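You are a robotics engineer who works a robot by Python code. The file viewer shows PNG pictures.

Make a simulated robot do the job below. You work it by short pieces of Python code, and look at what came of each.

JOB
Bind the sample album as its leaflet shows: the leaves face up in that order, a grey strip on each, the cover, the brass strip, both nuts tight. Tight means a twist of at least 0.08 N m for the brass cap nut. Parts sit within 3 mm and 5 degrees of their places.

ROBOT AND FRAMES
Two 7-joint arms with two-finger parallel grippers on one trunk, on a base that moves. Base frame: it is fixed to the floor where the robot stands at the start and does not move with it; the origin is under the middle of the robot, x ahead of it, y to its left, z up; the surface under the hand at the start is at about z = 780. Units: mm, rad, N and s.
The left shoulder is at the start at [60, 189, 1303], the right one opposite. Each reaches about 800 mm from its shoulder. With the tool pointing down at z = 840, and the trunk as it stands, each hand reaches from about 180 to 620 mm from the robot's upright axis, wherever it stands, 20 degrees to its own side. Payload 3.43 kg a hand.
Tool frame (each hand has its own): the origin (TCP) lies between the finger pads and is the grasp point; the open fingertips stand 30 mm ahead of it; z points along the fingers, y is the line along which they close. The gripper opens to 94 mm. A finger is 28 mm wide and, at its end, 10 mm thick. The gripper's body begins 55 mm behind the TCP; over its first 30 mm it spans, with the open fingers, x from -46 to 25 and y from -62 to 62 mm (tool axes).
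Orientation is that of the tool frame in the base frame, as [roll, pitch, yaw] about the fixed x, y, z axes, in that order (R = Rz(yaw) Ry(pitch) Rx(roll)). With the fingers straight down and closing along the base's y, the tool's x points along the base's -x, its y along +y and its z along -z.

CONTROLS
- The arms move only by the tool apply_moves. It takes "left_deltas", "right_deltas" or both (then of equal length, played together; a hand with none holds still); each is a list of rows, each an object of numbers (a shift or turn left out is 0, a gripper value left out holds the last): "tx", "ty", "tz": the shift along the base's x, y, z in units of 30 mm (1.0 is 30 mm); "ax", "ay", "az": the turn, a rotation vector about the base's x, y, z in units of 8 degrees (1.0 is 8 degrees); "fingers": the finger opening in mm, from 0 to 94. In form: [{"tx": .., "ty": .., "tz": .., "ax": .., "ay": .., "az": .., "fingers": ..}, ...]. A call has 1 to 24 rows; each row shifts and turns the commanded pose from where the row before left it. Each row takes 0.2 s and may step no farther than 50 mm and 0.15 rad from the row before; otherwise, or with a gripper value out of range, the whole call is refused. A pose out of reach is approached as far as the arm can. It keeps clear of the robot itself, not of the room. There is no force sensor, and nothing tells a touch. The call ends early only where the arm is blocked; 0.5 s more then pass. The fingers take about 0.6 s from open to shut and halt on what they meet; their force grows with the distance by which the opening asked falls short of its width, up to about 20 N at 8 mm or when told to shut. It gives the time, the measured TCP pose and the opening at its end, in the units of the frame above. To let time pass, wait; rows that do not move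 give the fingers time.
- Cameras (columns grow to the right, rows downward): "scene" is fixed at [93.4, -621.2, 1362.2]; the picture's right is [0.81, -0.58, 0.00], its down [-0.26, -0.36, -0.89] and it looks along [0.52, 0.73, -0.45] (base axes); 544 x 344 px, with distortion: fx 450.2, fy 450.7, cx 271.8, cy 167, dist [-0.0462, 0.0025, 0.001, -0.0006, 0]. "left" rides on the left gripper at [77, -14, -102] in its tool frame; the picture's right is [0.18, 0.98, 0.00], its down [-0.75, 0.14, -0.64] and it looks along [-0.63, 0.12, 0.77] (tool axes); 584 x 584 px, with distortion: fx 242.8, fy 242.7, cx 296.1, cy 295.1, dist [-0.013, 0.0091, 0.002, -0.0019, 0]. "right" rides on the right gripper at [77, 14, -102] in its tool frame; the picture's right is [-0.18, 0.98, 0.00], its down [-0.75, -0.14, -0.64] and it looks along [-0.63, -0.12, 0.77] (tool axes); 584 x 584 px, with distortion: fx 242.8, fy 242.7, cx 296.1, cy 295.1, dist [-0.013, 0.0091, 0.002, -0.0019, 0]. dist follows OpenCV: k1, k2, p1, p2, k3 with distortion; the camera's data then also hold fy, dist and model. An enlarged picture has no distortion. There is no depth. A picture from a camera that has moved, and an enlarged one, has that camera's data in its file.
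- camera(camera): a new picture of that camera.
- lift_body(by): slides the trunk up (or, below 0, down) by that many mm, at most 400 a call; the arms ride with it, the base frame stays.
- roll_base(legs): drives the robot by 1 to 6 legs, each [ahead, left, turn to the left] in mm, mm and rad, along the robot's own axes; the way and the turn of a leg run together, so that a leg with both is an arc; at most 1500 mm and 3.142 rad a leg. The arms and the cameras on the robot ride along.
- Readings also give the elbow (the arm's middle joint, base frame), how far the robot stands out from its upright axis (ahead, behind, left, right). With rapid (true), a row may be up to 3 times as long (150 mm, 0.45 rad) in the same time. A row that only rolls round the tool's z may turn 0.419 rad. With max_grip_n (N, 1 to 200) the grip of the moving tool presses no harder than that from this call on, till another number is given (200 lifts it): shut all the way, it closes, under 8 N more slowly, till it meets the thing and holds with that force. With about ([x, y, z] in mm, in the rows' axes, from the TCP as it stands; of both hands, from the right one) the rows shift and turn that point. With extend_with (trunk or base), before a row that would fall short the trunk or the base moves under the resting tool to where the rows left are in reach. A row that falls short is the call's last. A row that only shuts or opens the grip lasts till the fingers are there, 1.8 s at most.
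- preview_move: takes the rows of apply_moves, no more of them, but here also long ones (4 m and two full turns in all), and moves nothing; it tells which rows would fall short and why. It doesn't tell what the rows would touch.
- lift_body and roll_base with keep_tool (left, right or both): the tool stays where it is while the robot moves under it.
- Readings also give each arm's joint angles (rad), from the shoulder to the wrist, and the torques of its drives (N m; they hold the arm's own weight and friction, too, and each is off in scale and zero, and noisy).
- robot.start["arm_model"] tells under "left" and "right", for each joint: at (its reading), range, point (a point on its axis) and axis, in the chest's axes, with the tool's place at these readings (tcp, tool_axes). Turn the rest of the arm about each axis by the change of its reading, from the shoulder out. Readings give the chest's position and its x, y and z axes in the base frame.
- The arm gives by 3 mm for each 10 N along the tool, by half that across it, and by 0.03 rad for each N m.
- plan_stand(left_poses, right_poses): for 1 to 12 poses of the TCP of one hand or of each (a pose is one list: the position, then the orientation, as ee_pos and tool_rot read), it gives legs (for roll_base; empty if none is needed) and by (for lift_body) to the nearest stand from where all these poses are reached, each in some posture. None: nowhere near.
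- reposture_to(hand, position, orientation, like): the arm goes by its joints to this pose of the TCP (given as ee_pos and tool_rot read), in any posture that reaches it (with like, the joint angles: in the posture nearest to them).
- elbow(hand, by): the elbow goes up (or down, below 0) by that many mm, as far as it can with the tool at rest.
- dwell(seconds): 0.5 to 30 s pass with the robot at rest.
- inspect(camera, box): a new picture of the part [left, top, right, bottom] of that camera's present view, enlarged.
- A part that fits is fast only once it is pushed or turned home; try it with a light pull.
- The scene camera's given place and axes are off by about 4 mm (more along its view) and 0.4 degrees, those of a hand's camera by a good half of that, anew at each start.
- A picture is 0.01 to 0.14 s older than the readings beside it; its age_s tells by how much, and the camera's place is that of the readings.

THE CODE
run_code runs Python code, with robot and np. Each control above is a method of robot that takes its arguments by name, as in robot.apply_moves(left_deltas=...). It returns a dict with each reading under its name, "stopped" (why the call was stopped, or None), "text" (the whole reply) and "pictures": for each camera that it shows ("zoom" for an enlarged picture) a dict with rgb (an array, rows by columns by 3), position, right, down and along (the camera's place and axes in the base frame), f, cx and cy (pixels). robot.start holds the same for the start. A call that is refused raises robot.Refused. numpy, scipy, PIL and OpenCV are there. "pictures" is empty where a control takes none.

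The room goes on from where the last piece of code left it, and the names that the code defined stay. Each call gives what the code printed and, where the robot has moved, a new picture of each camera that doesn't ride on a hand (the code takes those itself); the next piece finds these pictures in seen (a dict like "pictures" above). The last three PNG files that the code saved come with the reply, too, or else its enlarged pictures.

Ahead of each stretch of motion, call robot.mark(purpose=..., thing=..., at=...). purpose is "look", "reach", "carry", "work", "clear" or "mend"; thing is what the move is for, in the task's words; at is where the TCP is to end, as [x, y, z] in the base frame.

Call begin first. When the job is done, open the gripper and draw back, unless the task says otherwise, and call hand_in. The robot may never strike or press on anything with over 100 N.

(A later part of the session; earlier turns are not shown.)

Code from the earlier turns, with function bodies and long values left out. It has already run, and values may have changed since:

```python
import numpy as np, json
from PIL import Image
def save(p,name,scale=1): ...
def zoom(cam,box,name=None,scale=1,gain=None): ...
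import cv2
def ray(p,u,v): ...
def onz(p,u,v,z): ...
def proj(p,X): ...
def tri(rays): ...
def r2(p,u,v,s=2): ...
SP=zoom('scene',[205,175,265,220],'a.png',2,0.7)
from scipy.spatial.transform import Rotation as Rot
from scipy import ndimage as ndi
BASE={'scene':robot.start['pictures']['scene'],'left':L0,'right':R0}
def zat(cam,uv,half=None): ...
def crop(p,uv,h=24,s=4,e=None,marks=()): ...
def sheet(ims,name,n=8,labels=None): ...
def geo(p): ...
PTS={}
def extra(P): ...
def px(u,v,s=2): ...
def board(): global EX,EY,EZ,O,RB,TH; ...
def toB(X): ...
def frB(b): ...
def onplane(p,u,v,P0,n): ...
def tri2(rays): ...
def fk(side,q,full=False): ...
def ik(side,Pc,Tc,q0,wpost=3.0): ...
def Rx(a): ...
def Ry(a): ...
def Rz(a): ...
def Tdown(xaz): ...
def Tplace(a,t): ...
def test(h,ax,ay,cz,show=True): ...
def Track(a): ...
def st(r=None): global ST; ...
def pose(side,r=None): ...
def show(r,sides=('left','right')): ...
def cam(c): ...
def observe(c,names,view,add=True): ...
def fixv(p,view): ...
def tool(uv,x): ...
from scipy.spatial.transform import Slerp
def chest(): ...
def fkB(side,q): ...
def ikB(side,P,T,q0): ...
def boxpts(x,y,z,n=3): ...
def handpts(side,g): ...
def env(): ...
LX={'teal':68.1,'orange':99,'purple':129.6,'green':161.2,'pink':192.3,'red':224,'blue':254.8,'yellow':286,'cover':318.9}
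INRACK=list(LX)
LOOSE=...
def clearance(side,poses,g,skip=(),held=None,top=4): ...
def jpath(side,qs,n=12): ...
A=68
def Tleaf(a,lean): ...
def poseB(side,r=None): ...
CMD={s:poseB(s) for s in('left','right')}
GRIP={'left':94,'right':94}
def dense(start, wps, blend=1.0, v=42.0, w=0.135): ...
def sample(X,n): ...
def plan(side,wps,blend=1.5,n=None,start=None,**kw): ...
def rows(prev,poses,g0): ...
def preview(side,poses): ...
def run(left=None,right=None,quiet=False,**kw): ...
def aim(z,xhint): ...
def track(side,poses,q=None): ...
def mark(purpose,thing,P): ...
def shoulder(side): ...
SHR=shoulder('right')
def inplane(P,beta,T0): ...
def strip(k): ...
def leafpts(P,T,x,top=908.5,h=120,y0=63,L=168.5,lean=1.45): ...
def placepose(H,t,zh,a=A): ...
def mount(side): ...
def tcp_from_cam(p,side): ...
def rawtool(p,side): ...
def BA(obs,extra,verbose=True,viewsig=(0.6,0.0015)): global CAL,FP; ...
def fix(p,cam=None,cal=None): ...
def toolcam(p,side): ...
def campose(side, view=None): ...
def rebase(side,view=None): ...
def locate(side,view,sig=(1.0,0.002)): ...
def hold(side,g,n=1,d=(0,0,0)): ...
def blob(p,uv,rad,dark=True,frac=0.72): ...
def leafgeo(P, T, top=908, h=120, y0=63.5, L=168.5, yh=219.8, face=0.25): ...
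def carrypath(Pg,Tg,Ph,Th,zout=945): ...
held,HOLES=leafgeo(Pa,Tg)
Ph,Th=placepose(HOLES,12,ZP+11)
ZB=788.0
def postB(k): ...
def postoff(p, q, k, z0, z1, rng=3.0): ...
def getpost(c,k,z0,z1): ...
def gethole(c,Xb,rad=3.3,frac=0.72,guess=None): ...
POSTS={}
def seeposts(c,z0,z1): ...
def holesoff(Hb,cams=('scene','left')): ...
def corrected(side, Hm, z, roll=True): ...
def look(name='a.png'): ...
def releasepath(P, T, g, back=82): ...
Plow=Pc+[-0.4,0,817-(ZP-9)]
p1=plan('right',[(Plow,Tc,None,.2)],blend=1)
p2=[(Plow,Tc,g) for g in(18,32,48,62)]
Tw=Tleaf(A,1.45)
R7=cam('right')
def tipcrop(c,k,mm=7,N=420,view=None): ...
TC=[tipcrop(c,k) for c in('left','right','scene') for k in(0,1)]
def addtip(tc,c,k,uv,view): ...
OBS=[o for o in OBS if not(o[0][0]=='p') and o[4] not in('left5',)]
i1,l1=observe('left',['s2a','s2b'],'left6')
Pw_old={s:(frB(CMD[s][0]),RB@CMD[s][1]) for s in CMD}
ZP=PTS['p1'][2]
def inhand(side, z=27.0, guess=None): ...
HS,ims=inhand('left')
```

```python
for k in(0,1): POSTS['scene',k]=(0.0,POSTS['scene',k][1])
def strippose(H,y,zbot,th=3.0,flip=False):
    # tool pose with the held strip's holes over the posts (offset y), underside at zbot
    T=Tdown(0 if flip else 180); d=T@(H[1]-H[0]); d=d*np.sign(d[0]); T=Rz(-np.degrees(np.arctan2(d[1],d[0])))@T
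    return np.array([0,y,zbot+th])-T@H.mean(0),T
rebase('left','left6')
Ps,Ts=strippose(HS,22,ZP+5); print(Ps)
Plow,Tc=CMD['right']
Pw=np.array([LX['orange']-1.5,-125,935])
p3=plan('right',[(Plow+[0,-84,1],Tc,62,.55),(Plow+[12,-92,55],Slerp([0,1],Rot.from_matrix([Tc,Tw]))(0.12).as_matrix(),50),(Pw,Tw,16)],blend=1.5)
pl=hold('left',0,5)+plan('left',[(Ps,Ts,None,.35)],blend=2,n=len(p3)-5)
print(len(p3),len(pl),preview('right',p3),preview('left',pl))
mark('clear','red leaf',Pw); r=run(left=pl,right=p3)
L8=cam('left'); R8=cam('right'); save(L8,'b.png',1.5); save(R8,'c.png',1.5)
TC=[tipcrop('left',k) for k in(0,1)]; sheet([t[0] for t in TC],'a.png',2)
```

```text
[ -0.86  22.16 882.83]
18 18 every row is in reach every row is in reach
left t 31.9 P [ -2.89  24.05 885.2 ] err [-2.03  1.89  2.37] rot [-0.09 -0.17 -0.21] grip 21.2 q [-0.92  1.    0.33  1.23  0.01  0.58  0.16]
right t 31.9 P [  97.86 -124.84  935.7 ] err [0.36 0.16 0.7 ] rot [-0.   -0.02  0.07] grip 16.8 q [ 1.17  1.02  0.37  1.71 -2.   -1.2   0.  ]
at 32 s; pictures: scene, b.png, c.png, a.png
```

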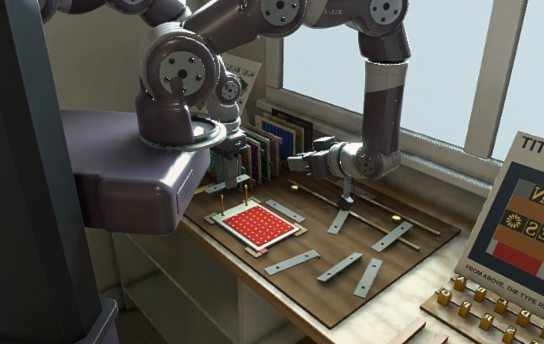

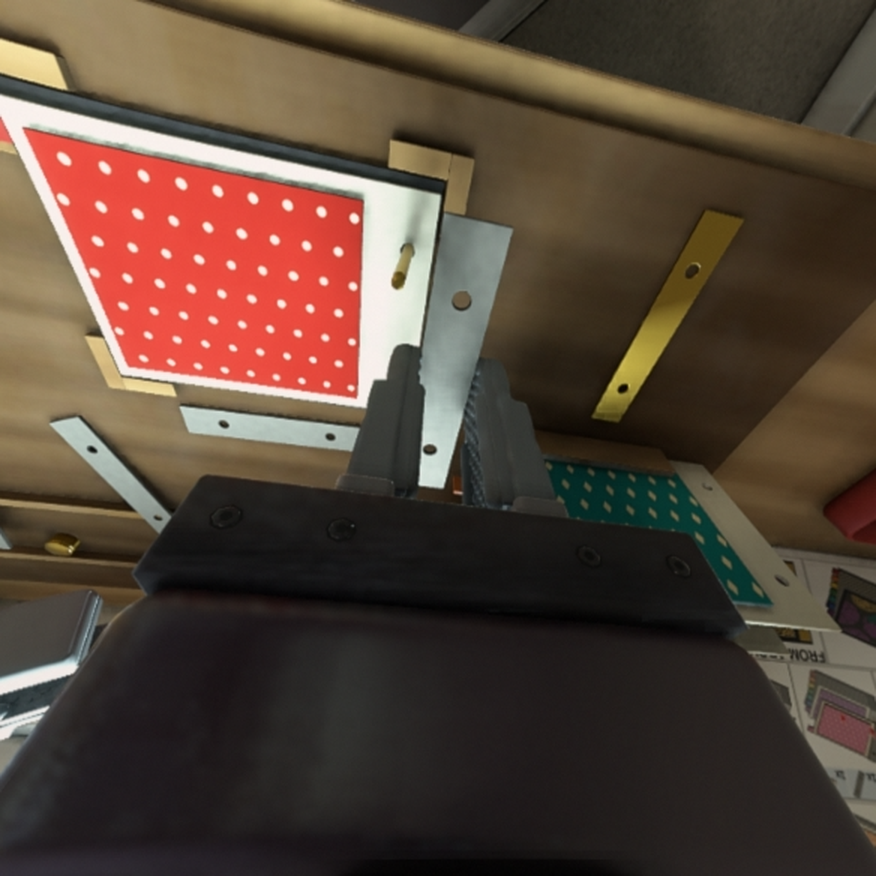

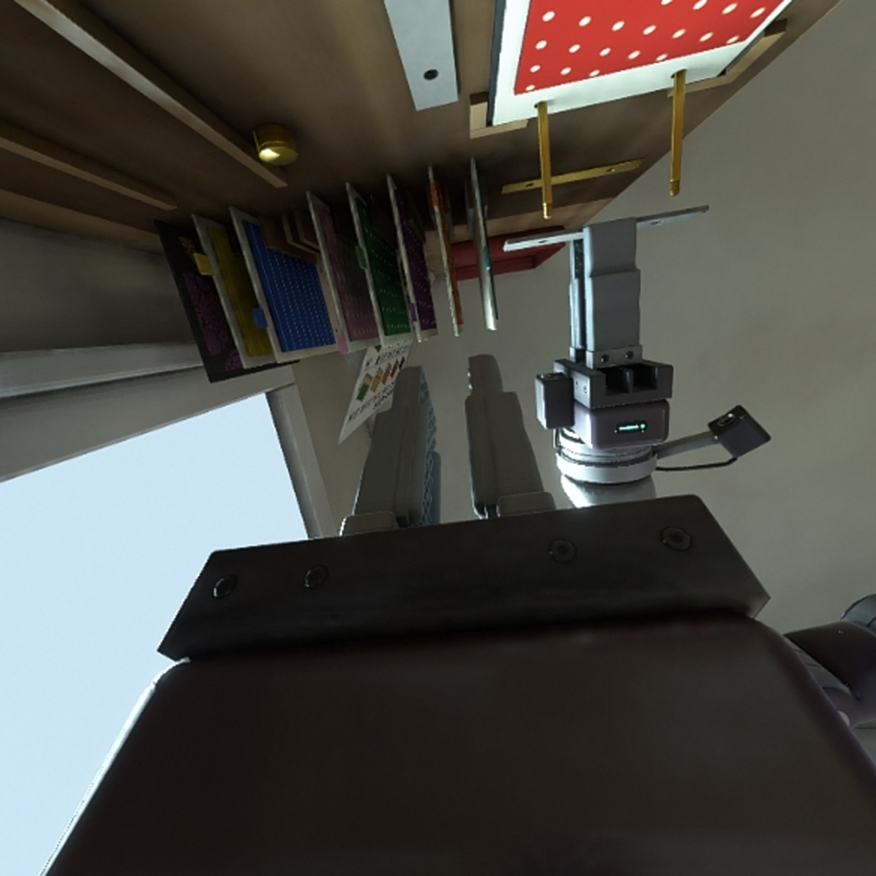

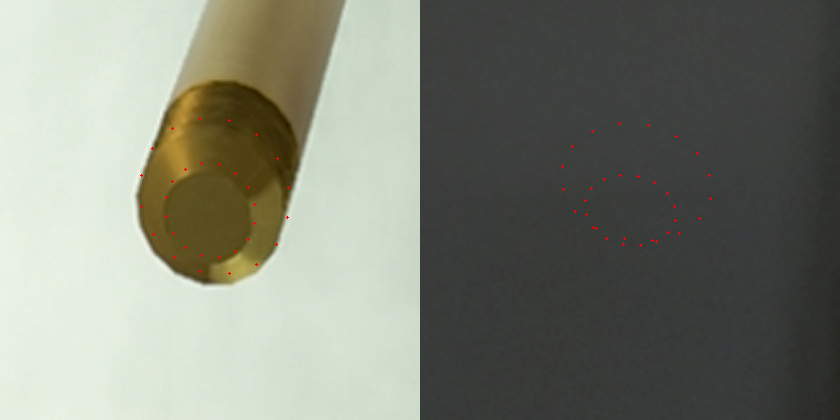

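```python
addtip(TC[0],'left',0,(207,217),'left8')
i1,l1=observe('left',['s2a','s2b','br1','br2','s6a'],'left8')
P,T=locate('left','left8'); HS,ims=inhand('left'); print(P+HS@T.T)
TC2=[tipcrop('right',k) for k in(0,1)]; i2,l2=observe('right',['s2b'],'right8')
sheet([cv2.resize(i,(140,140)) for i in i1+i2]+ims,'a.png'); sheet([t[0] for t in TC2],'b.png',2)
```

```text
left8 n 6 cost 4.6 TCP [ -1.68  23.08 883.12] corr [ 0.23 -0.17  0.07] [ 0.02 -0.14  0.05] vs cmd [-0.82  0.91  0.29] [-0.23 -0.06 -0.29]
in hand [ 34.03  -0.09  27.   -35.7   -0.16  27.  ] spacing 69.73 z by spacing 27.26
[[-35.6   23.07 855.82]
 [ 34.27  22.67 855.89]]
at 32 s; pictures: a.png, b.png
```

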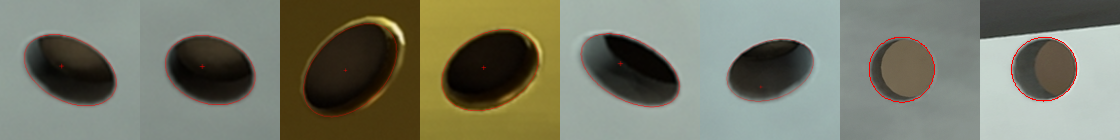

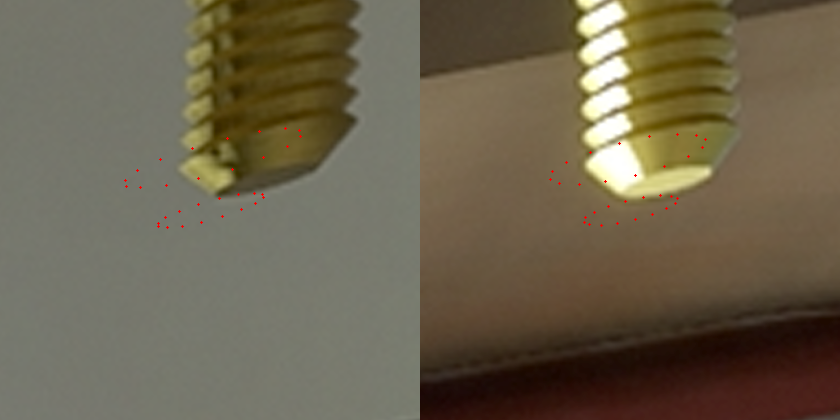

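```python
addtip(TC2[0],'right',0,(267,182),'right8'); addtip(TC2[1],'right',1,(247,182),'right8')
CMD['left']=(P,T)
Pa,Ts=strippose(HS,0,ZP+3.5); Pb,_=strippose(HS,0,ZP-2.5)
pl=plan('left',[(Pa,Ts,None,.25),(Pa-[0,0,1],Ts,None,.04),(Pb,Ts,None,.08)],blend=1); print(len(pl))
mark('carry','grey strip',Pb); r=run(left=pl)
def lookhand(side,name='a.png'):
    cam(side); t=toolcam(BASE[side],side); ims=[]
    for x in(35,-35): ims.append(zat(side,proj(t,[x,0,27]),32)['rgb'])
    p2=zoom('scene',[200,170,270,226]); im=np.hstack([cv2.resize(i,(400,400),interpolation=cv2.INTER_AREA) for i in ims]+[cv2.resize(p2['rgb'],(630,400),interpolation=cv2.INTER_CUBIC)])
    Image.fromarray((255*(im/255.)**0.7).astype(np.uint8)).save(name)
lookhand('left')
```

```text
6
left t 33.4 P [ -1.82  -1.36 876.5 ] err [-0.83 -1.45  1.04] rot [-0.09 -0.    0.27] grip 21.2 q [-0.96  1.04  0.32  1.19  0.    0.59  0.22]
at 33 s; pictures: scene, a.png
```

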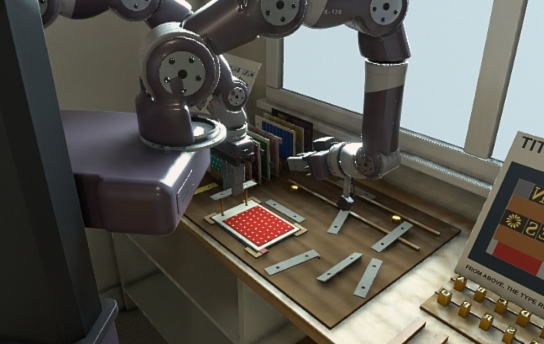

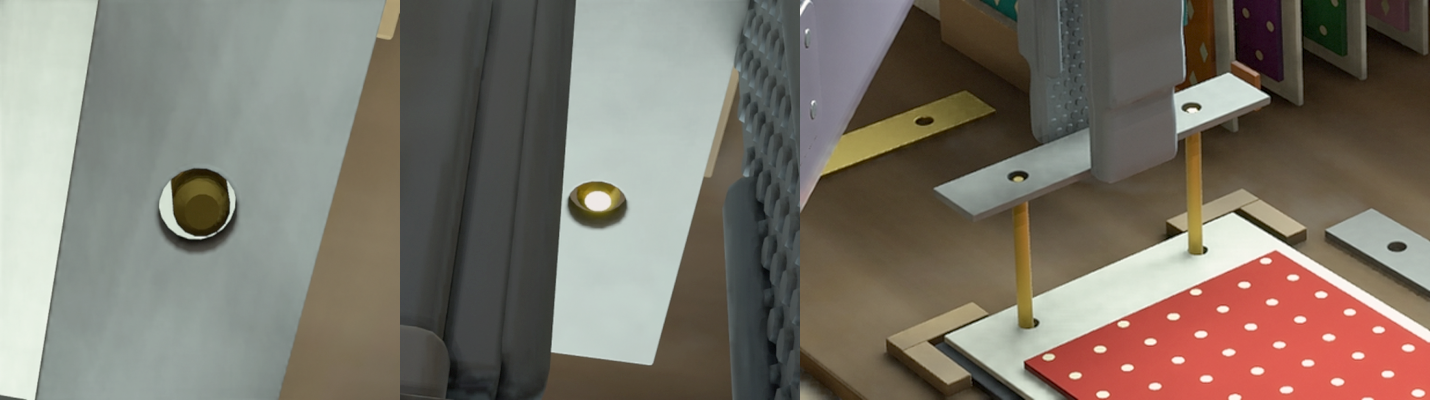

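```python
Pc,Tc=CMD['left']; Plo=np.array([Pc[0],Pc[1],791+5.5+1.0+30])
Ppark=np.array([-17,140,905.])
pl=plan('left',[(Plo+[0,0,6],Tc,None,.3),(Plo,Tc,None,.12)],blend=1)
mark('carry','grey strip',Plo); r=run(left=pl+[(Plo,Tc,30)]*2)
lookhand('left','b.png')
pl=plan('left',[(Plo+[0,0,62],Tc,None,.6),(Ppark,Tdown(180),None,.7)],blend=1.2)
print(clearance('left',[p[:2] for p in pl],30))
mark('clear','grey strip',Ppark); r=run(left=pl); look()
def leafcrop(k,x,top=907.8,bot=787.9,y=63.3):
    cam('right'); b=fix(BASE['right'],'right'); ims=[];out=[]
    for z,xx in((top,x),(top-90,x+2.3)):
        X=frB((xx,y,z)); p=zat('right',proj(b,X)); q=fix(p); uv=proj(q,X); N=360; s=N/30/(p['f']/((X-q['position'])@q['along']))
        im=cv2.warpAffine(p['rgb'],np.array([[s,0,N/2-uv[0]*s],[0,s,N/2-uv[1]*s]]),(N,N),flags=cv2.INTER_CUBIC); im=(255*(im/max(im.max(),1))**0.6).astype(np.uint8)
        for dx in(-1.25,1.25):
            for dz in range(0,-15,-2):
                u=proj(q,frB((xx+dx-dz*.0253,y,z+dz))); cv2.circle(im,tuple(np.round((u-uv)*s+N/2).astype(int).tolist()),1,(255,0,0),-1)
        ims.append(im); out.append((p,uv,s,N))
    return ims,out
ims,LC_=leafcrop('orange',LX['orange']); sheet(ims,'c.png')
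```

```text
left t 35.7 P [ -3.22  -1.33 827.6 ] err [-2.24 -1.42  0.1 ] rot [0.21 0.06 0.27] grip 29.8 q [-0.96  1.18  0.32  1.09 -0.    0.56  0.23]
[(('tip', 'stack'), np.float64(13.8), 0), (('tip', 'post1'), np.float64(18.8), 3), (('tip', 'board'), np.float64(18.8), 0), (('finger', 'post1'), np.float64(19.2), 0)]
left t 37.9 P [-17.75 138.4  906.5 ] err [-0.75 -1.6   1.5 ] rot [ 0.09 -0.06  0.21] grip 29.8 q [-0.67  0.87  0.38  1.34 -0.    0.55 -0.07]
at 38 s; pictures: scene, b.png, a.png, c.png
```

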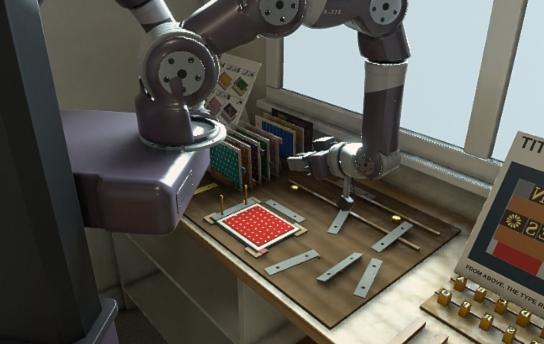

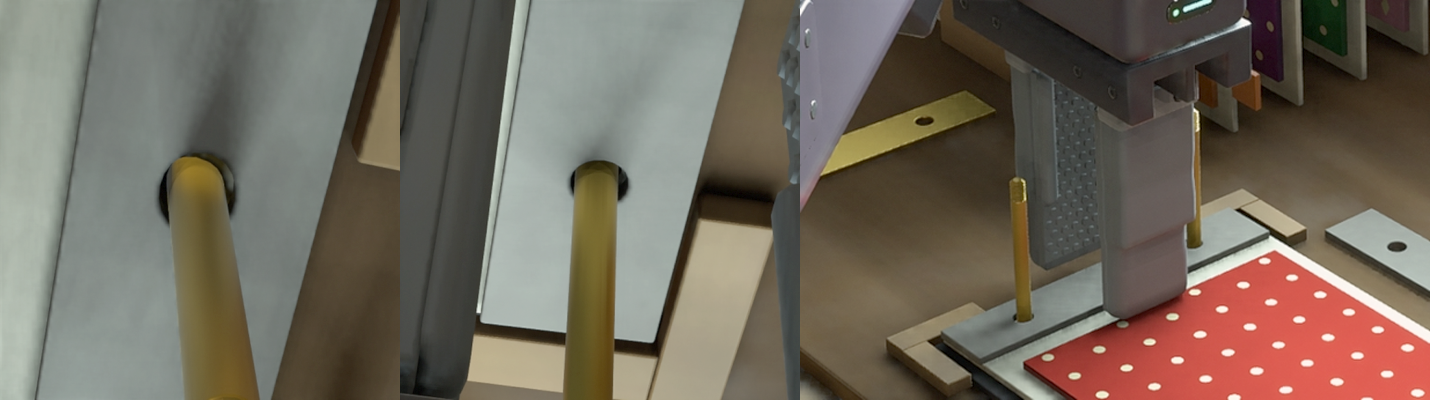

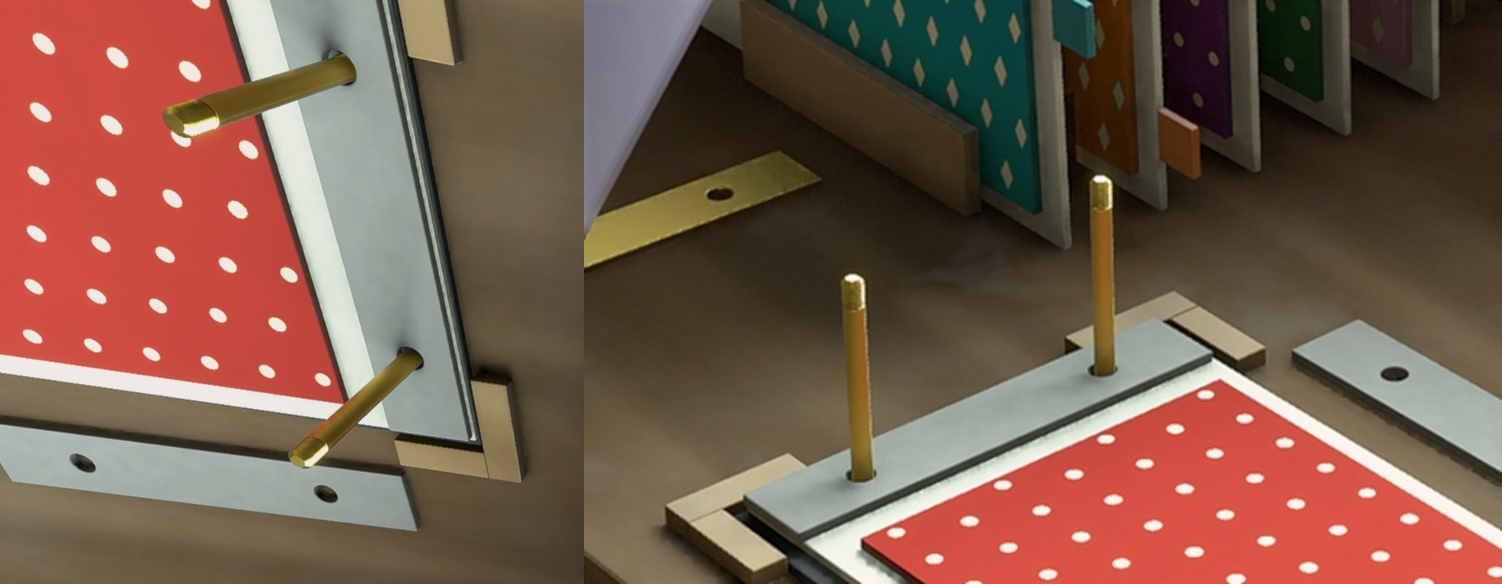

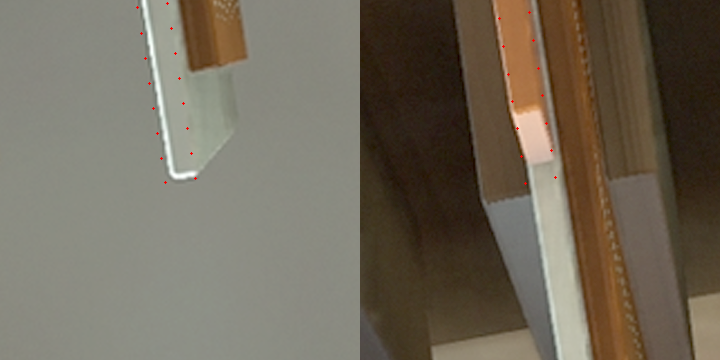

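```python
D0=np.linalg.norm(PTS['p1']-PTS['p2'])
PB=np.array([[-D0/2,0,0],[D0/2,0,0]])
def postB(k): return PB[k].copy()
OBS=[o for o in OBS if not(o[4] in('left8','right8') and o[0][0]=='p')]
cam('left'); i1,l1=observe('left',['s2a','s2b','br1','br2','s8b'],'left9'); locate('left','left9'); LVIEW='left9'
def updateposts(z0=830,z1=840):
    global PB
    ims=[];new=[]
    for k in(0,1):
        A_=[];b_=[]
        for c in('scene','left'):
            b=fix(BASE[c],c); p=zat(c,proj(b,frB(postB(k)+[0,0,(z0+z1)/2]))); q=fix(p) if c=='scene' else fixv(p,LVIEW)
            o,n,r_,vis=postoff(p,q,k,z0,z1); ims.append(vis); A_.append((RB.T@n)[:2]); b_.append(o); print(c,k,round(o,2),round(r_,2),end='; ')
        new.append(PB[k]+np.r_[np.linalg.solve(np.array(A_),np.array(b_)),0])
    new=np.array(new); m=new.mean(0); d=new[1]-new[0]; sp=np.linalg.norm(d); PB=np.array([m-d/sp*D0/2,m+d/sp*D0/2])
    for k in(0,1):
        for c in('scene','left'): POSTS[c,k]=(0.,np.zeros(3))
        PTS['p%d'%(k+1)]=frB(PB[k]+[0,0,ZP])
    print('\nposts',PB[:,:2].ravel(),'spacing %.2f'%sp); return ims
ims=updateposts(815,840)
TC=[tipcrop('left',k,view=LVIEW,N=280) for k in(0,1)]+[tipcrop('scene',k,N=280) for k in(0,1)]
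Image.fromarray(np.vstack([np.hstack(ims),np.hstack([t[0] for t in TC]),np.hstack([cv2.resize(i,(140,140)) for i in i1]+[np.zeros((140,140*(8-len(i1)),3),np.uint8)])])).save('a.png')
```

```text
left9 n 5 cost 4.3 TCP [-17.02 138.18 904.94] corr [ 0.93 -0.02  0.26] [ 0.07 -0.03 -0.03] vs cmd [-0.02 -1.82 -0.06] [-0.03  0.08  0.29]
scene 0 -0.1 2.55; left 0 -0.44 2.45; scene 1 -0.2 2.6; left 1 -0.46 2.45; 
posts [-35.12  -0.53  34.75  -0.51] spacing 69.97
at 38 s; pictures: a.png
```

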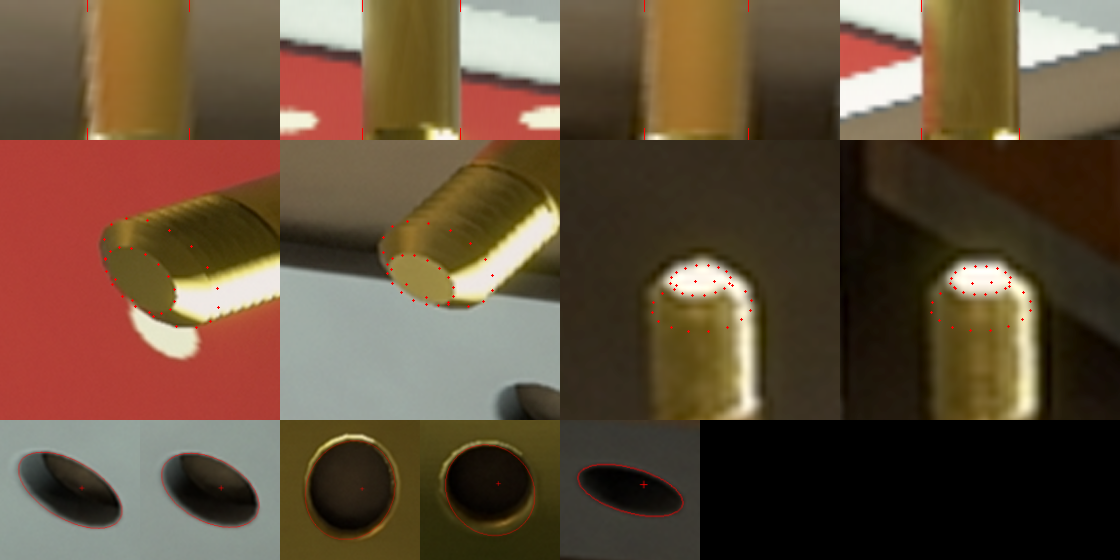

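```python
def geoq(p,c): return fixv(p,LVIEW) if c=='left' else fix(p,c)
def gethole(c,Xb,rad=3.3,frac=0.72,dark=True):
    X=frB(Xb); b=geoq(BASE[c],c); p=zat(c,proj(b,X)); q=geoq(p,c); uv=proj(q,X)
    ang=np.linspace(0,6.283,24,endpoint=False); E=proj(q,X+rad*np.stack([np.cos(ang),np.sin(ang),0*ang],1))-uv
    M=np.linalg.lstsq(np.stack([np.cos(ang),np.sin(ang)],1),E,rcond=None)[0].T/30
    Aw=np.c_[M,uv-M@np.array([140,140])]; im=cv2.warpAffine(p['rgb'],Aw,(280,280),flags=cv2.INTER_CUBIC|cv2.WARP_INVERSE_MAP,borderMode=cv2.BORDER_REPLICATE)
    g=im.astype(float).mean(2)*(1 if dark else -1); best=None; U=np.stack([np.sin(ang),np.cos(ang)])
    for dx in range(-60,61,4):
        for dy in range(-60,61,4):
            f=lambda s_:ndi.map_coordinates(g,np.array([[140+dy],[140+dx]])+U*30*s_,order=0)
            sc=np.percentile(f(1.35),25)-np.mean(np.r_[f(.7),f(.35)])
            if best is None or sc>best[0]: best=(sc,(140+dx,140+dy))
    cc,e=blob({'rgb':im if dark else 255-im},best[1],30,frac=frac)
    if e is not None: cv2.ellipse(im,e,(255,0,0),1)
    uvf=Aw@np.r_[cc,1]; return ray(q,*uvf),im,(p,uvf)
def corrected(side,Hm,z):
    P,T=CMD[side]; m=Hm.mean(0); d=Hm[1]-Hm[0]; e=PB[1]-PB[0]
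    Rc=Rz(np.degrees(np.arctan2(e[1],e[0])-np.arctan2(d[1],d[0])))
    return PB.mean(0)+[0,0,z]+Rc@(P-m),Rc@T
def placepose(H,t,zh,a=A):
    T=Tplace(a,t); return PB.mean(0)+[0,0,zh]-T@H.mean(0),T
def strippose(H,y,zbot,th=3.0):
    T=Tdown(180); d=T@(H[1]-H[0]); d=d*np.sign(d[0]); e=PB[1]-PB[0]; T=Rz(np.degrees(np.arctan2(e[1],e[0])-np.arctan2(d[1],d[0])))@T
    return PB.mean(0)+[0,y,zbot+th]-T@H.mean(0),T
def grasppose(xtop): return np.array([xtop-1.5+0.7,89.5,880]),Tleaf(A,1.45)
def approach(Pg,Tg): return [(Pg-95*Tg[:,2],Tg,16,.9),(Pg-45*Tg[:,2],Tg,16,.6),(Pg,Tg,16,.42)]
cam('right'); rebase('right'); STACK=797.5
Pg,Tg=grasppose(98.8)
pr=plan('right',approach(Pg,Tg),blend=1.5)
print(len(pr),preview('right',pr),clearance('right',[p[:2] for p in pr],16,skip=('orange',),top=6))
mark('reach','orange leaf',Pg); r=run(right=pr+[(Pg,Tg,0)])
cam('right'); RK=zoom('right',[200,10,400,350],'a.png',1.3,0.45); print(campose('right')[0])
```

```text
10 every row is in reach [(('finger', 'teal'), np.float64(2.2), 6), (('finger', 'purple'), np.float64(5.2), 9), (('tip', 'teal'), np.float64(7.2), 5), (('tip', 'purple'), np.float64(10.0), 9), (('body', 'teal'), np.float64(11.7), 9), (('body', 'green'), np.float64(13.0), 9)]
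right t 40.7 P [ 97.26  89.63 880.5 ] err [-0.74  0.13  0.5 ] rot [ 0.05  0.04 -0.06] grip 9.5 q [ 0.51  1.15  0.46  1.6  -1.31 -1.2  -0.1 ]
[ 98.3   91.31 880.81]
at 41 s; pictures: scene, a.png
```

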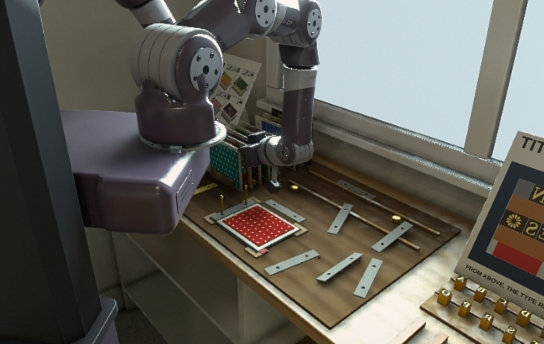

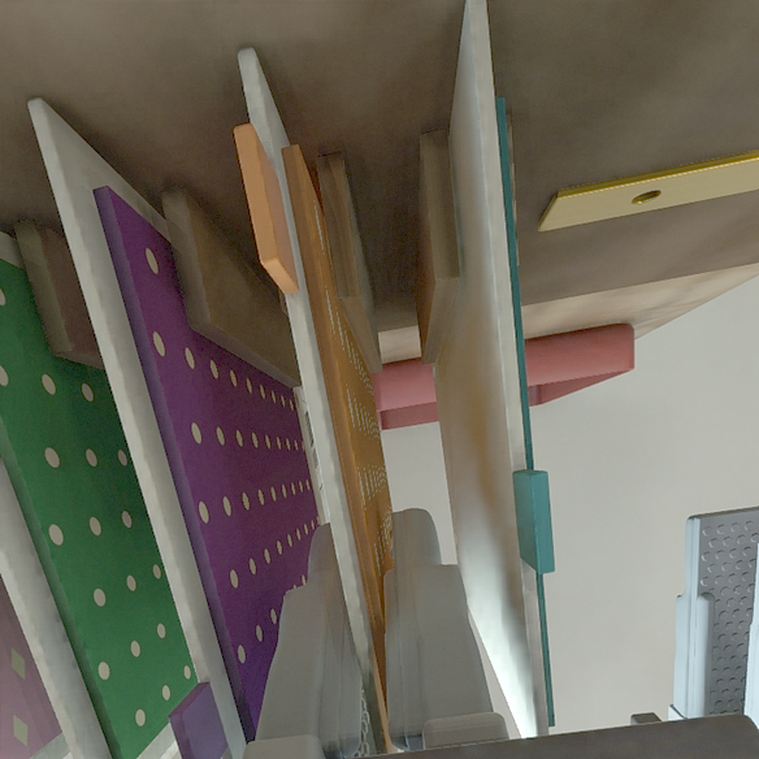

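```python
def carrypath(Pg,Tg,Ph,Th,zout=945,zm=None):
    Pout=np.array([Pg[0],Pg[1]-203,zout])
    Tm=Slerp([0,1],Rot.from_matrix([Tg,Th]))(0.55).as_matrix()
    Pm=(Ph+Pout)/2; Pm[2]=zm or max(zout,Ph[2]+45); Pm[1]=min(Pout[1],Ph[1])-2
    return [(Pg+[0,-8,26],Tg,None,.45),(Pout,Tg,None,.9),(Pm,Tm),(Ph+[0,0,14],Th),(Ph,Th,None,.4)]
def plancarry(k,zout=945,zm=None,t=12,a=A,**kw):
    global held,HOLES,Ph,Th
    Pa=(poseB('right')[0]+campose('right')[0]+CMD['right'][0])/3; Tg=CMD['right'][1]; CMD['right']=(Pa,Tg)
    held,HOLES=leafgeo(Pa,Tg,**kw); Ph,Th=placepose(HOLES,t,ZP+9,a)
    pr=plan('right',carrypath(Pa,Tg,Ph,Th,zout,zm),blend=1.5)
    if k in INRACK: INRACK.remove(k)
    print(len(pr),Ph,preview('right',pr)); print(clearance('right',[p[:2] for p in pr[1:]],9,held=held,top=7))
    return pr
LOOSE['lefthand']=((-130,32),(85,195),(870,1200))
pr=plancarry('orange',zout=955,zm=950)
```

```text
22 [  32.24 -127.29  883.9 ] every row is in reach
[(('finger', 'teal'), np.float64(6.0), 0), (('held', 'post2'), np.float64(8.3), 20), (('held', 'post1'), np.float64(8.3), 20), (('finger', 'purple'), np.float64(8.9), 0), (('tip', 'teal'), np.float64(11.1), 0), (('tip', 'purple'), np.float64(13.6), 0), (('held', 'board'), np.float64(20.3), 0)]
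at 41 s; pictures: scene
```

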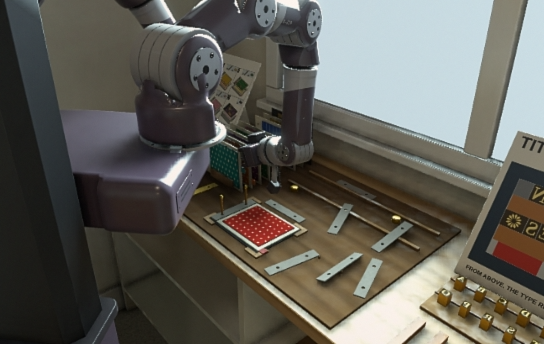

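```python
def leafgeo(P,T,top=907.9,h=120,y0=63.5,L=168.5,yh=219.8,face=0.25):
    def tp(y,z,off):
        v=(np.array([P[0],y,z])-P)@T; v[1]=off; return v
    pts=np.array([tp(y,z,o) for y in np.linspace(y0,y0+L,29) for z in np.linspace(top-h,top,25) for o in(-2.8,2.8)])
    return pts,np.array([tp(yh,top-h/2-35,-face),tp(yh,top-h/2+35,-face)])
def fine(pr,side='right'):
    out=[];prev=CMD[side]
    for p in pr:
        out.append(((prev[0]+p[0])/2,Slerp([0,1],Rot.from_matrix([prev[1],p[1]]))(0.5).as_matrix())); out.append(p[:2]); prev=p[:2]
    return out
held,_=leafgeo(*CMD['right'])
cl=clearance('right',fine(pr)[3:],9,held=held,top=5); print(cl); assert cl[0][1]>4
mark('carry','orange leaf',Ph); r=run(right=pr)
def measureleaf(**kw):
    Hm,ims=holesoff(CMD['right'][0]+HOLES@CMD['right'][1].T); Image.fromarray(np.hstack(ims)).save('a.png'); return Hm
Hm=measureleaf()
```

```text
[(('held', 'post1'), np.float64(3.5), 40), (('held', 'post2'), np.float64(3.5), 40), (('finger', 'teal'), np.float64(6.0), 0), (('finger', 'purple'), np.float64(8.9), 0), (('tip', 'teal'), np.float64(11.1), 0)]
Traceback (most recent call last):
  File "code54", line 13, in <module>
    cl=clearance('right',fine(pr)[3:],9,held=held,top=5); print(cl); assert cl[0][1]>4
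                                                                            ^^^^^^^^^^
AssertionError
at 41 s; pictures: none, as the robot has not moved
```

```python
mark('carry','orange leaf',Ph); r=run(right=pr)
def measureleaf(**kw):
    Hm,ims=holesoff(CMD['right'][0]+HOLES@CMD['right'][1].T); Image.fromarray(np.hstack(ims)).save('a.png'); return Hm
Hm=measureleaf()
```

```text
right t 45.6 P [  32.96 -127.18  883.3 ] err [ 0.73  0.1  -0.6 ] rot [-0.17 -0.13  0.03] grip 9.4 q [ 1.15  1.38  0.24  1.5  -2.37 -1.39  1.66]
hole 0 [-34.23  -1.49 855.08] off [ 0.9  -0.96] z [855.5 854.7]
hole 1 [ 35.71  -1.31 855.32] off [ 0.96 -0.8 ] z [855.6 855. ]
spacing 69.93 yaw 0.15
at 46 s; pictures: scene, a.png
```

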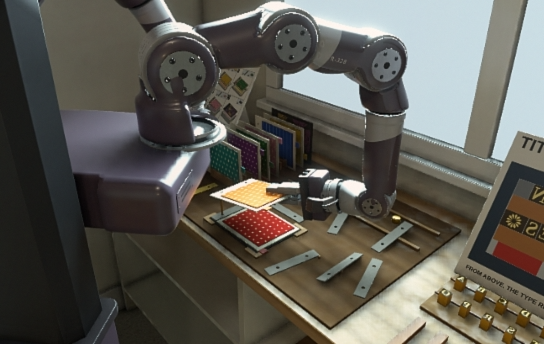

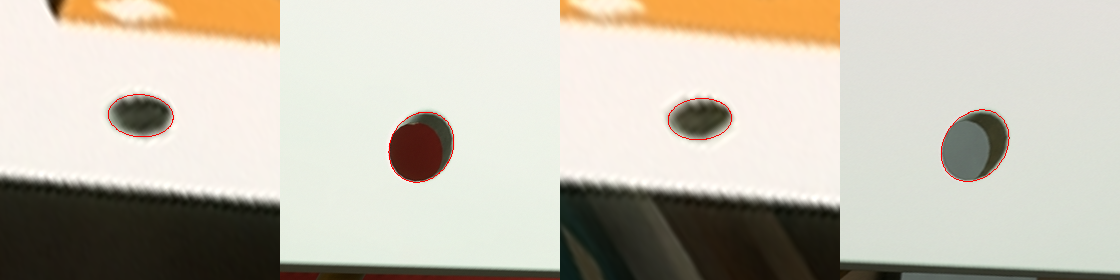

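```python
def thread(Hm,thing,zh=None):
    zh=zh or max(817,STACK+8)
    Pa,Ta=corrected('right',Hm,ZP+4); Pa=Pa+[0,0.25,0]; dz=np.array([0,0,1.])
    pr=plan('right',[(Pa,Ta,None,.12),(Pa-9*dz,Ta,None,.11),(Pa+(zh-ZP-4)*dz,Ta,None,.2)],blend=1)
    mark('carry',thing,pr[-1][0]); r=run(right=pr); look(); return r
STACK=796.5
r=thread(Hm,'orange leaf')
```

```text
right t 47.3 P [  30.69 -125.77  846.7 ] err [-0.35  0.46  1.  ] rot [-0.09 -0.03  0.26] grip 9.4 q [ 1.15  1.51  0.22  1.39 -2.37 -1.39  1.67]
at 47 s; pictures: scene, a.png
```

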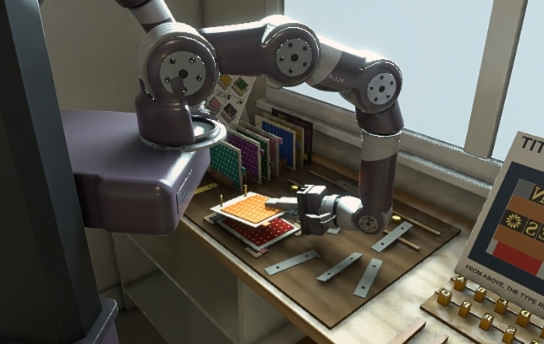

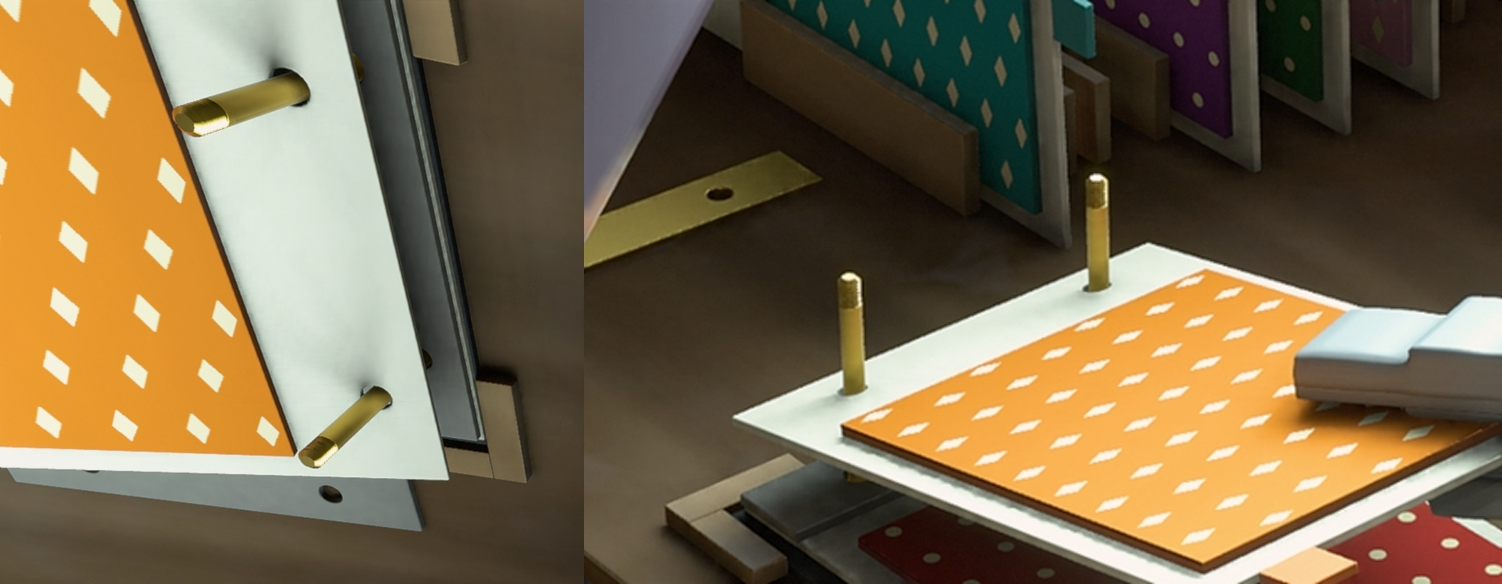

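```python
from scipy.special import comb
def bez(C,t):
    C=np.array(C,float); n=len(C)-1; return sum(comb(n,i)*t**i*(1-t)**(n-i)*C[i] for i in range(n+1))
def tocoord(P,T):
    az=np.degrees(np.arctan2(*(P-SHR)[[1,0]])); Tl=Rz(-az)@T; z=Tl[:,2]; tilt=np.arccos(np.clip(-z[2],-1,1)); h=np.hypot(z[0],z[1])
    u=np.degrees(tilt)*z[:2]/h if h>1e-9 else np.zeros(2)
    x=Rot.from_rotvec(np.radians([u[1],-u[0],0])).as_matrix().T@Tl[:,0]
    return u,np.degrees(np.arctan2(x[1],x[0]))%360
def fromcoord(P,u,tw):
    az=np.degrees(np.arctan2(*(P-SHR)[[1,0]])); return Rz(az)@Rot.from_rotvec(np.radians([u[1],-u[0],0])).as_matrix()@Tdown(tw)
def transit(Ps,Tside,Pd,Tdn,ctrl,ur=25,gs=None,gd=None,rev=False,n=16,split=0.68):
    # side pose -> tool-down pose, passing on the outward side of the forearm; ctrl: inner Bezier points of the TCP
    us,ws=tocoord(Ps,Tside); ud,wd=tocoord(Pd,Tdn); out=[]
    for t in np.linspace(0,1,n+1):
        P=bez([Ps]+list(ctrl)+[Pd],t)
        if t<split: u=bez([us,(us[0]*0.3+ur*0.9,us[1]*0.62),(ur*1.5,0),(ur*0.8,0)],t/split)
        else:
            f=(t-split)/(1-split); u=np.array([ur*0.8*(1-f)+ud[0]*f,ud[1]*f**3])
        out.append((P,fromcoord(P,u,ws+(wd-ws)*t),None if gs is None else gs+(gd-gs)*t))
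    return out[::-1][1:] if rev else out[1:]
def releaseopen():
    P,T=CMD['right']
    for g in range(70,14,-1):
        pts=handpts('right',g); W=P+np.vstack([pts['tip'],pts['finger'][pts['finger'][:,2]>-30]])@T.T
        if W[:,2].min()>STACK+3.5: return g
    return 16
def planrelease(Pd,Tdn,gd,ctrl,ur=25):
    P,T=CMD['right']; g=releaseopen(); gs=list(np.linspace(GRIP['right']+9,g,max(2,int((g-9)/13)+2))[1:]); 
    Pb=P+[0,-84,1]
    p=[(P,T,x) for x in gs]+plan('right',[(Pb,T,g,.55)]+transit(Pb,T,Pd,Tdn,ctrl,ur,g,gd),blend=1.5,start=(P,T,g),w=0.142)
    return p
def previewlong(side,poses):
    k=int(np.ceil(len(poses)/24)); ps=poses[::-1][::k][::-1] if k>1 else poses
    return robot.preview_move(**{side+'_deltas':rows(CMD[side],ps,GRIP[side])})['text']
c2,d2=strip('s2'); print(c2,d2)
T2=aim((0,0,-1),-d2*np.sign(d2[1])); Pd=np.array([c2[0],c2[1],ZB+30+35])
for ur in(15,22,30):
    pr=planrelease(Pd,T2,29,[(35,-225,930),(120,-120,930)],ur); print(ur,len(pr),previewlong('right',pr)[:200])
pr=planrelease(Pd,T2,29,[(35,-225,930),(120,-120,930)],22)
print(track('right',pr)[4:]); print(clearance('right',[p[:2] for p in pr],[p[2] for p in pr],top=8))
```

```text
[ 92.16 -74.72 790.87] [-0.02  1.   -0.  ]
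15 27 every row is in reach
22 28 every row is in reach
30 29 every row is in reach
[[ 1.16  1.58  0.1   1.44 -2.38 -1.4   1.67  0.    0.48]
 [ 1.21  1.58  0.09  1.41 -2.44 -1.42  1.69  0.    0.43]
 [ 1.26  1.59  0.08  1.36 -2.49 -1.46  1.71  0.    0.37]
 [ 1.31  1.6   0.08  1.32 -2.54 -1.49  1.73  0.    0.32]
 [ 1.34  1.55  0.08  1.36 -2.56 -1.44  1.7   0.    0.31]
 [ 1.36  1.46  0.08  1.51 -2.52 -1.29  1.6   0.    0.34]
 [ 1.37  1.37  0.06  1.66 -2.46 -1.15  1.49  0.    0.4 ]
 [ 1.37  1.28  0.06  1.79 -2.39 -1.    1.36  0.    0.48]
 [ 1.36  1.2   0.07  1.91 -2.28 -0.87  1.22  0.    0.53]
 [ 1.34  1.09  0.14  1.98 -2.14 -0.75  1.04  0.    0.58]
 [ 1.31  0.94  0.3   2.   -1.97 -0.66  0.85  0.    0.57]
 [ 1.27  0.76  0.51  1.97 -1.77 -0.59  0.65  0.    0.6 ]
 [ 1.22  0.58  0.72  1.92 -1.56 -0.53  0.45  0.    0.64]
 [ 1.14  0.46  0.84  1.92 -1.29 -0.49  0.19  0.    0.64]
 [ 1.05  0.4   0.88  1.96 -0.96 -0.48 -0.12  0.    0.6 ]
 [ 0.95  0.36  0.9   1.99 -0.64 -0.49 -0.4   0.    0.57]
 [ 0.83  0.35  0.9   2.01 -0.36 -0.5  -0.64  0.    0.56]
 [ 0.71  0.36  0.89  1.99 -0.15 -0.48 -0.83  0.    0.57]
 [ 0.62  0.4   0.84  1.96 -0.03 -0.38 -0.98  0.    0.61]
 [ 0.57  0.46  0.78  1.9   0.01 -0.26 -1.07  0.    0.66]
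 [ 0.52  0.53  0.73  1.84  0.01 -0.14 -1.14  0.    0.72]
 [ 0.48  0.62  0.67  1.79  0.05 -0.04 -1.24  0.    0.77]
 [ 0.44  0.73  0.58  1.76 -0.05  0.04 -1.21  0.    0.8 ]
 [ 0.43  0.77  0.55  1.76 -0.03  0.07 -1.25  0.    0.81]]
[(('tip', 'stack'), np.float64(3.7), 3), (('finger', 'stack'), np.float64(4.4), 3), (('body', 'stack'), np.float64(10.5), 0), (('body', 's4'), np.float64(11.7), 7), (('tip', 'board'), np.float64(12.2), 3), (('finger', 'board'), np.float64(12.9), 3), (('body', 's6'), np.float64(15.8), 0), (('body', 'board'), np.float64(16.7), 0)]
at 47 s; pictures: scene
```

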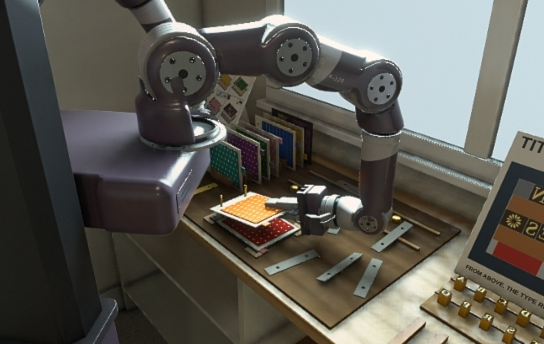

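```python
def dorelease(thing,Pd,Tdn,gd,ctrl,ur=18,dry=False,add=5.5):
    global STACK
    pr=planrelease(Pd,Tdn,gd,ctrl,ur); P=CMD['right'][0]
    n0=sum(np.allclose(p[0],P) for p in pr); mv=pr[n0:]
    txt=preview('right',mv) if len(mv)<=24 else previewlong('right',mv)
    c1=clearance('right',[p[:2] for p in pr],[p[2] for p in pr],top=4)
    STACK+=add; k=[i for i,p in enumerate(mv) if p[0][2]>P[2]+8][0]
    c2=clearance('right',[p[:2] for p in mv[k:]],[p[2] for p in mv[k:]],top=4); STACK-=add
    print(n0,len(mv),txt,c1,c2)
    if dry or 'every row' not in txt or c1[0][1]<2.5 or c2[0][1]<6: print('NOT RUN'); return pr
    mark('clear',thing,P+[0,-84,1]); run(right=pr[:n0],quiet=True)
    mark('reach','grey strip',Pd); run(right=mv); STACK+=add; return pr
pr=dorelease('orange leaf',Pd,T2,29,[(35,-225,930),(120,-120,930)])
R10=cam('right'); save(R10,'b.png',1.5); look()
```

```text
4 23 every row is in reach [(('tip', 'stack'), np.float64(3.7), 3), (('finger', 'stack'), np.float64(4.4), 3), (('body', 'stack'), np.float64(10.5), 0), (('body', 's4'), np.float64(11.6), 7)] [(('tip', 'stack'), np.float64(21.0), 17), (('tip', 'board'), np.float64(23.2), 0), (('body', 's4'), np.float64(28.4), 0), (('finger', 'board'), np.float64(29.3), 0)]
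right t 54.2 P [ 93.44 -75.82 854.4 ] err [ 1.28 -1.11  1.4 ] rot [-0.24  0.26  0.08] grip 29.6 q [ 0.43  0.94  0.22  1.97 -0.73  0.01 -0.55]
at 54 s; pictures: scene, b.png, a.png
```

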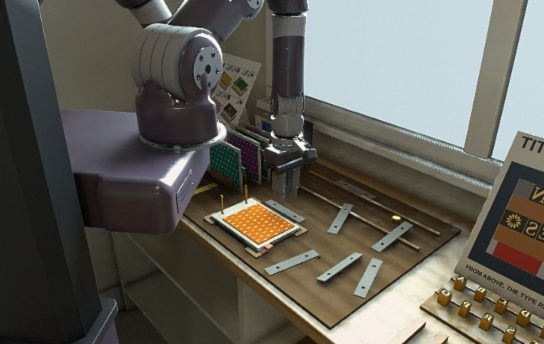

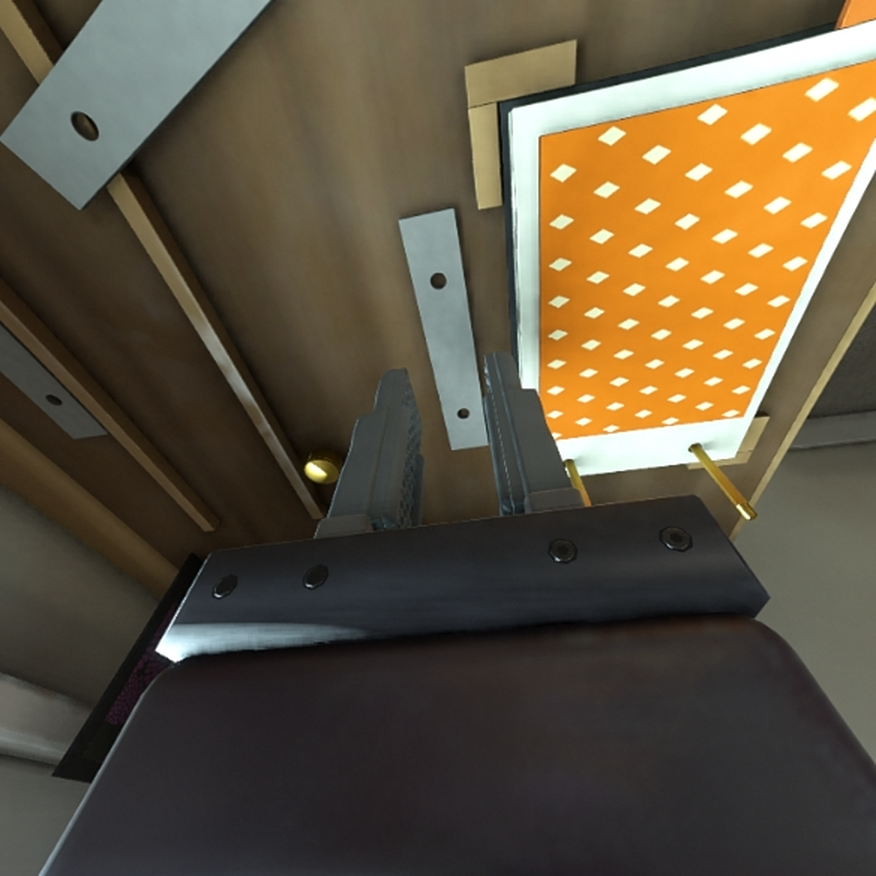

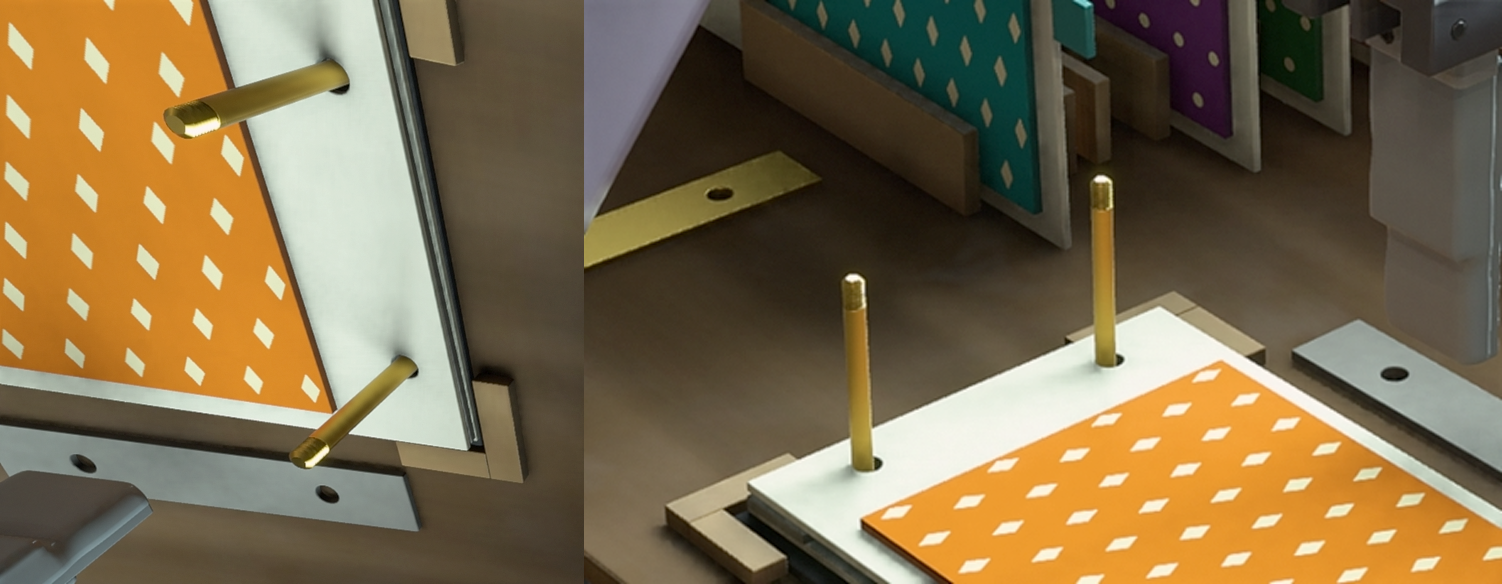

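```python
o9=[o for o in OBS if o[4]=='left9']; print(o9[0][2]['position'],BASE['left']['position'],o9[0][2]['along']*1000,BASE['left']['along']*1000)
i1,l1=observe('left',['s2a','s2b','br1','br2','s8b'],'left10'); locate('left','left10')
def camxy(o): 
    g=o[2]; d=ray(g,*o[3])[1]; A_=np.stack([g['right'],g['down'],g['along']],1); d=A_.T@d; return d[:2]/d[2]
for o in o9:
    for p in OBS:
        if p[4]=='left10' and p[0]==o[0]: print(o[0],(camxy(p)-camxy(o))*1000)
i2,l2=observe('right',['s2a','s2b','s6b','s8a'],'right10'); locate('right','right10')
sheet(i1+i2,'a.png',9,l1+l2)
```

```text
[ 454.1  277.5 1007.4] [ 453.6  278.2 1007.3] [ 616.2  178.8 -767. ] [ 616.3  180.8 -766.5]
left10 n 5 cost 1.6 TCP [-17.22 138.26 905.52] corr [-0.19  0.4  -0.19] [0.07 0.05 0.06] vs cmd [-0.22 -1.74  0.52] [0.19 0.08 0.32]
s2a [-3.55  0.55]
s2b [-2.56  0.65]
br1 [-2.47  0.47]
br2 [-2.39 -2.1 ]
s8b [-3.    0.95]
right10 n 4 cost 0.9 TCP [ 93.51 -75.75 853.62] corr [-0.84  0.1   0.31] [ 0.04  0.07 -0.01] vs cmd [ 1.35 -1.04  0.62] [-0.17  0.2   0.06]
at 54 s; pictures: a.png
```

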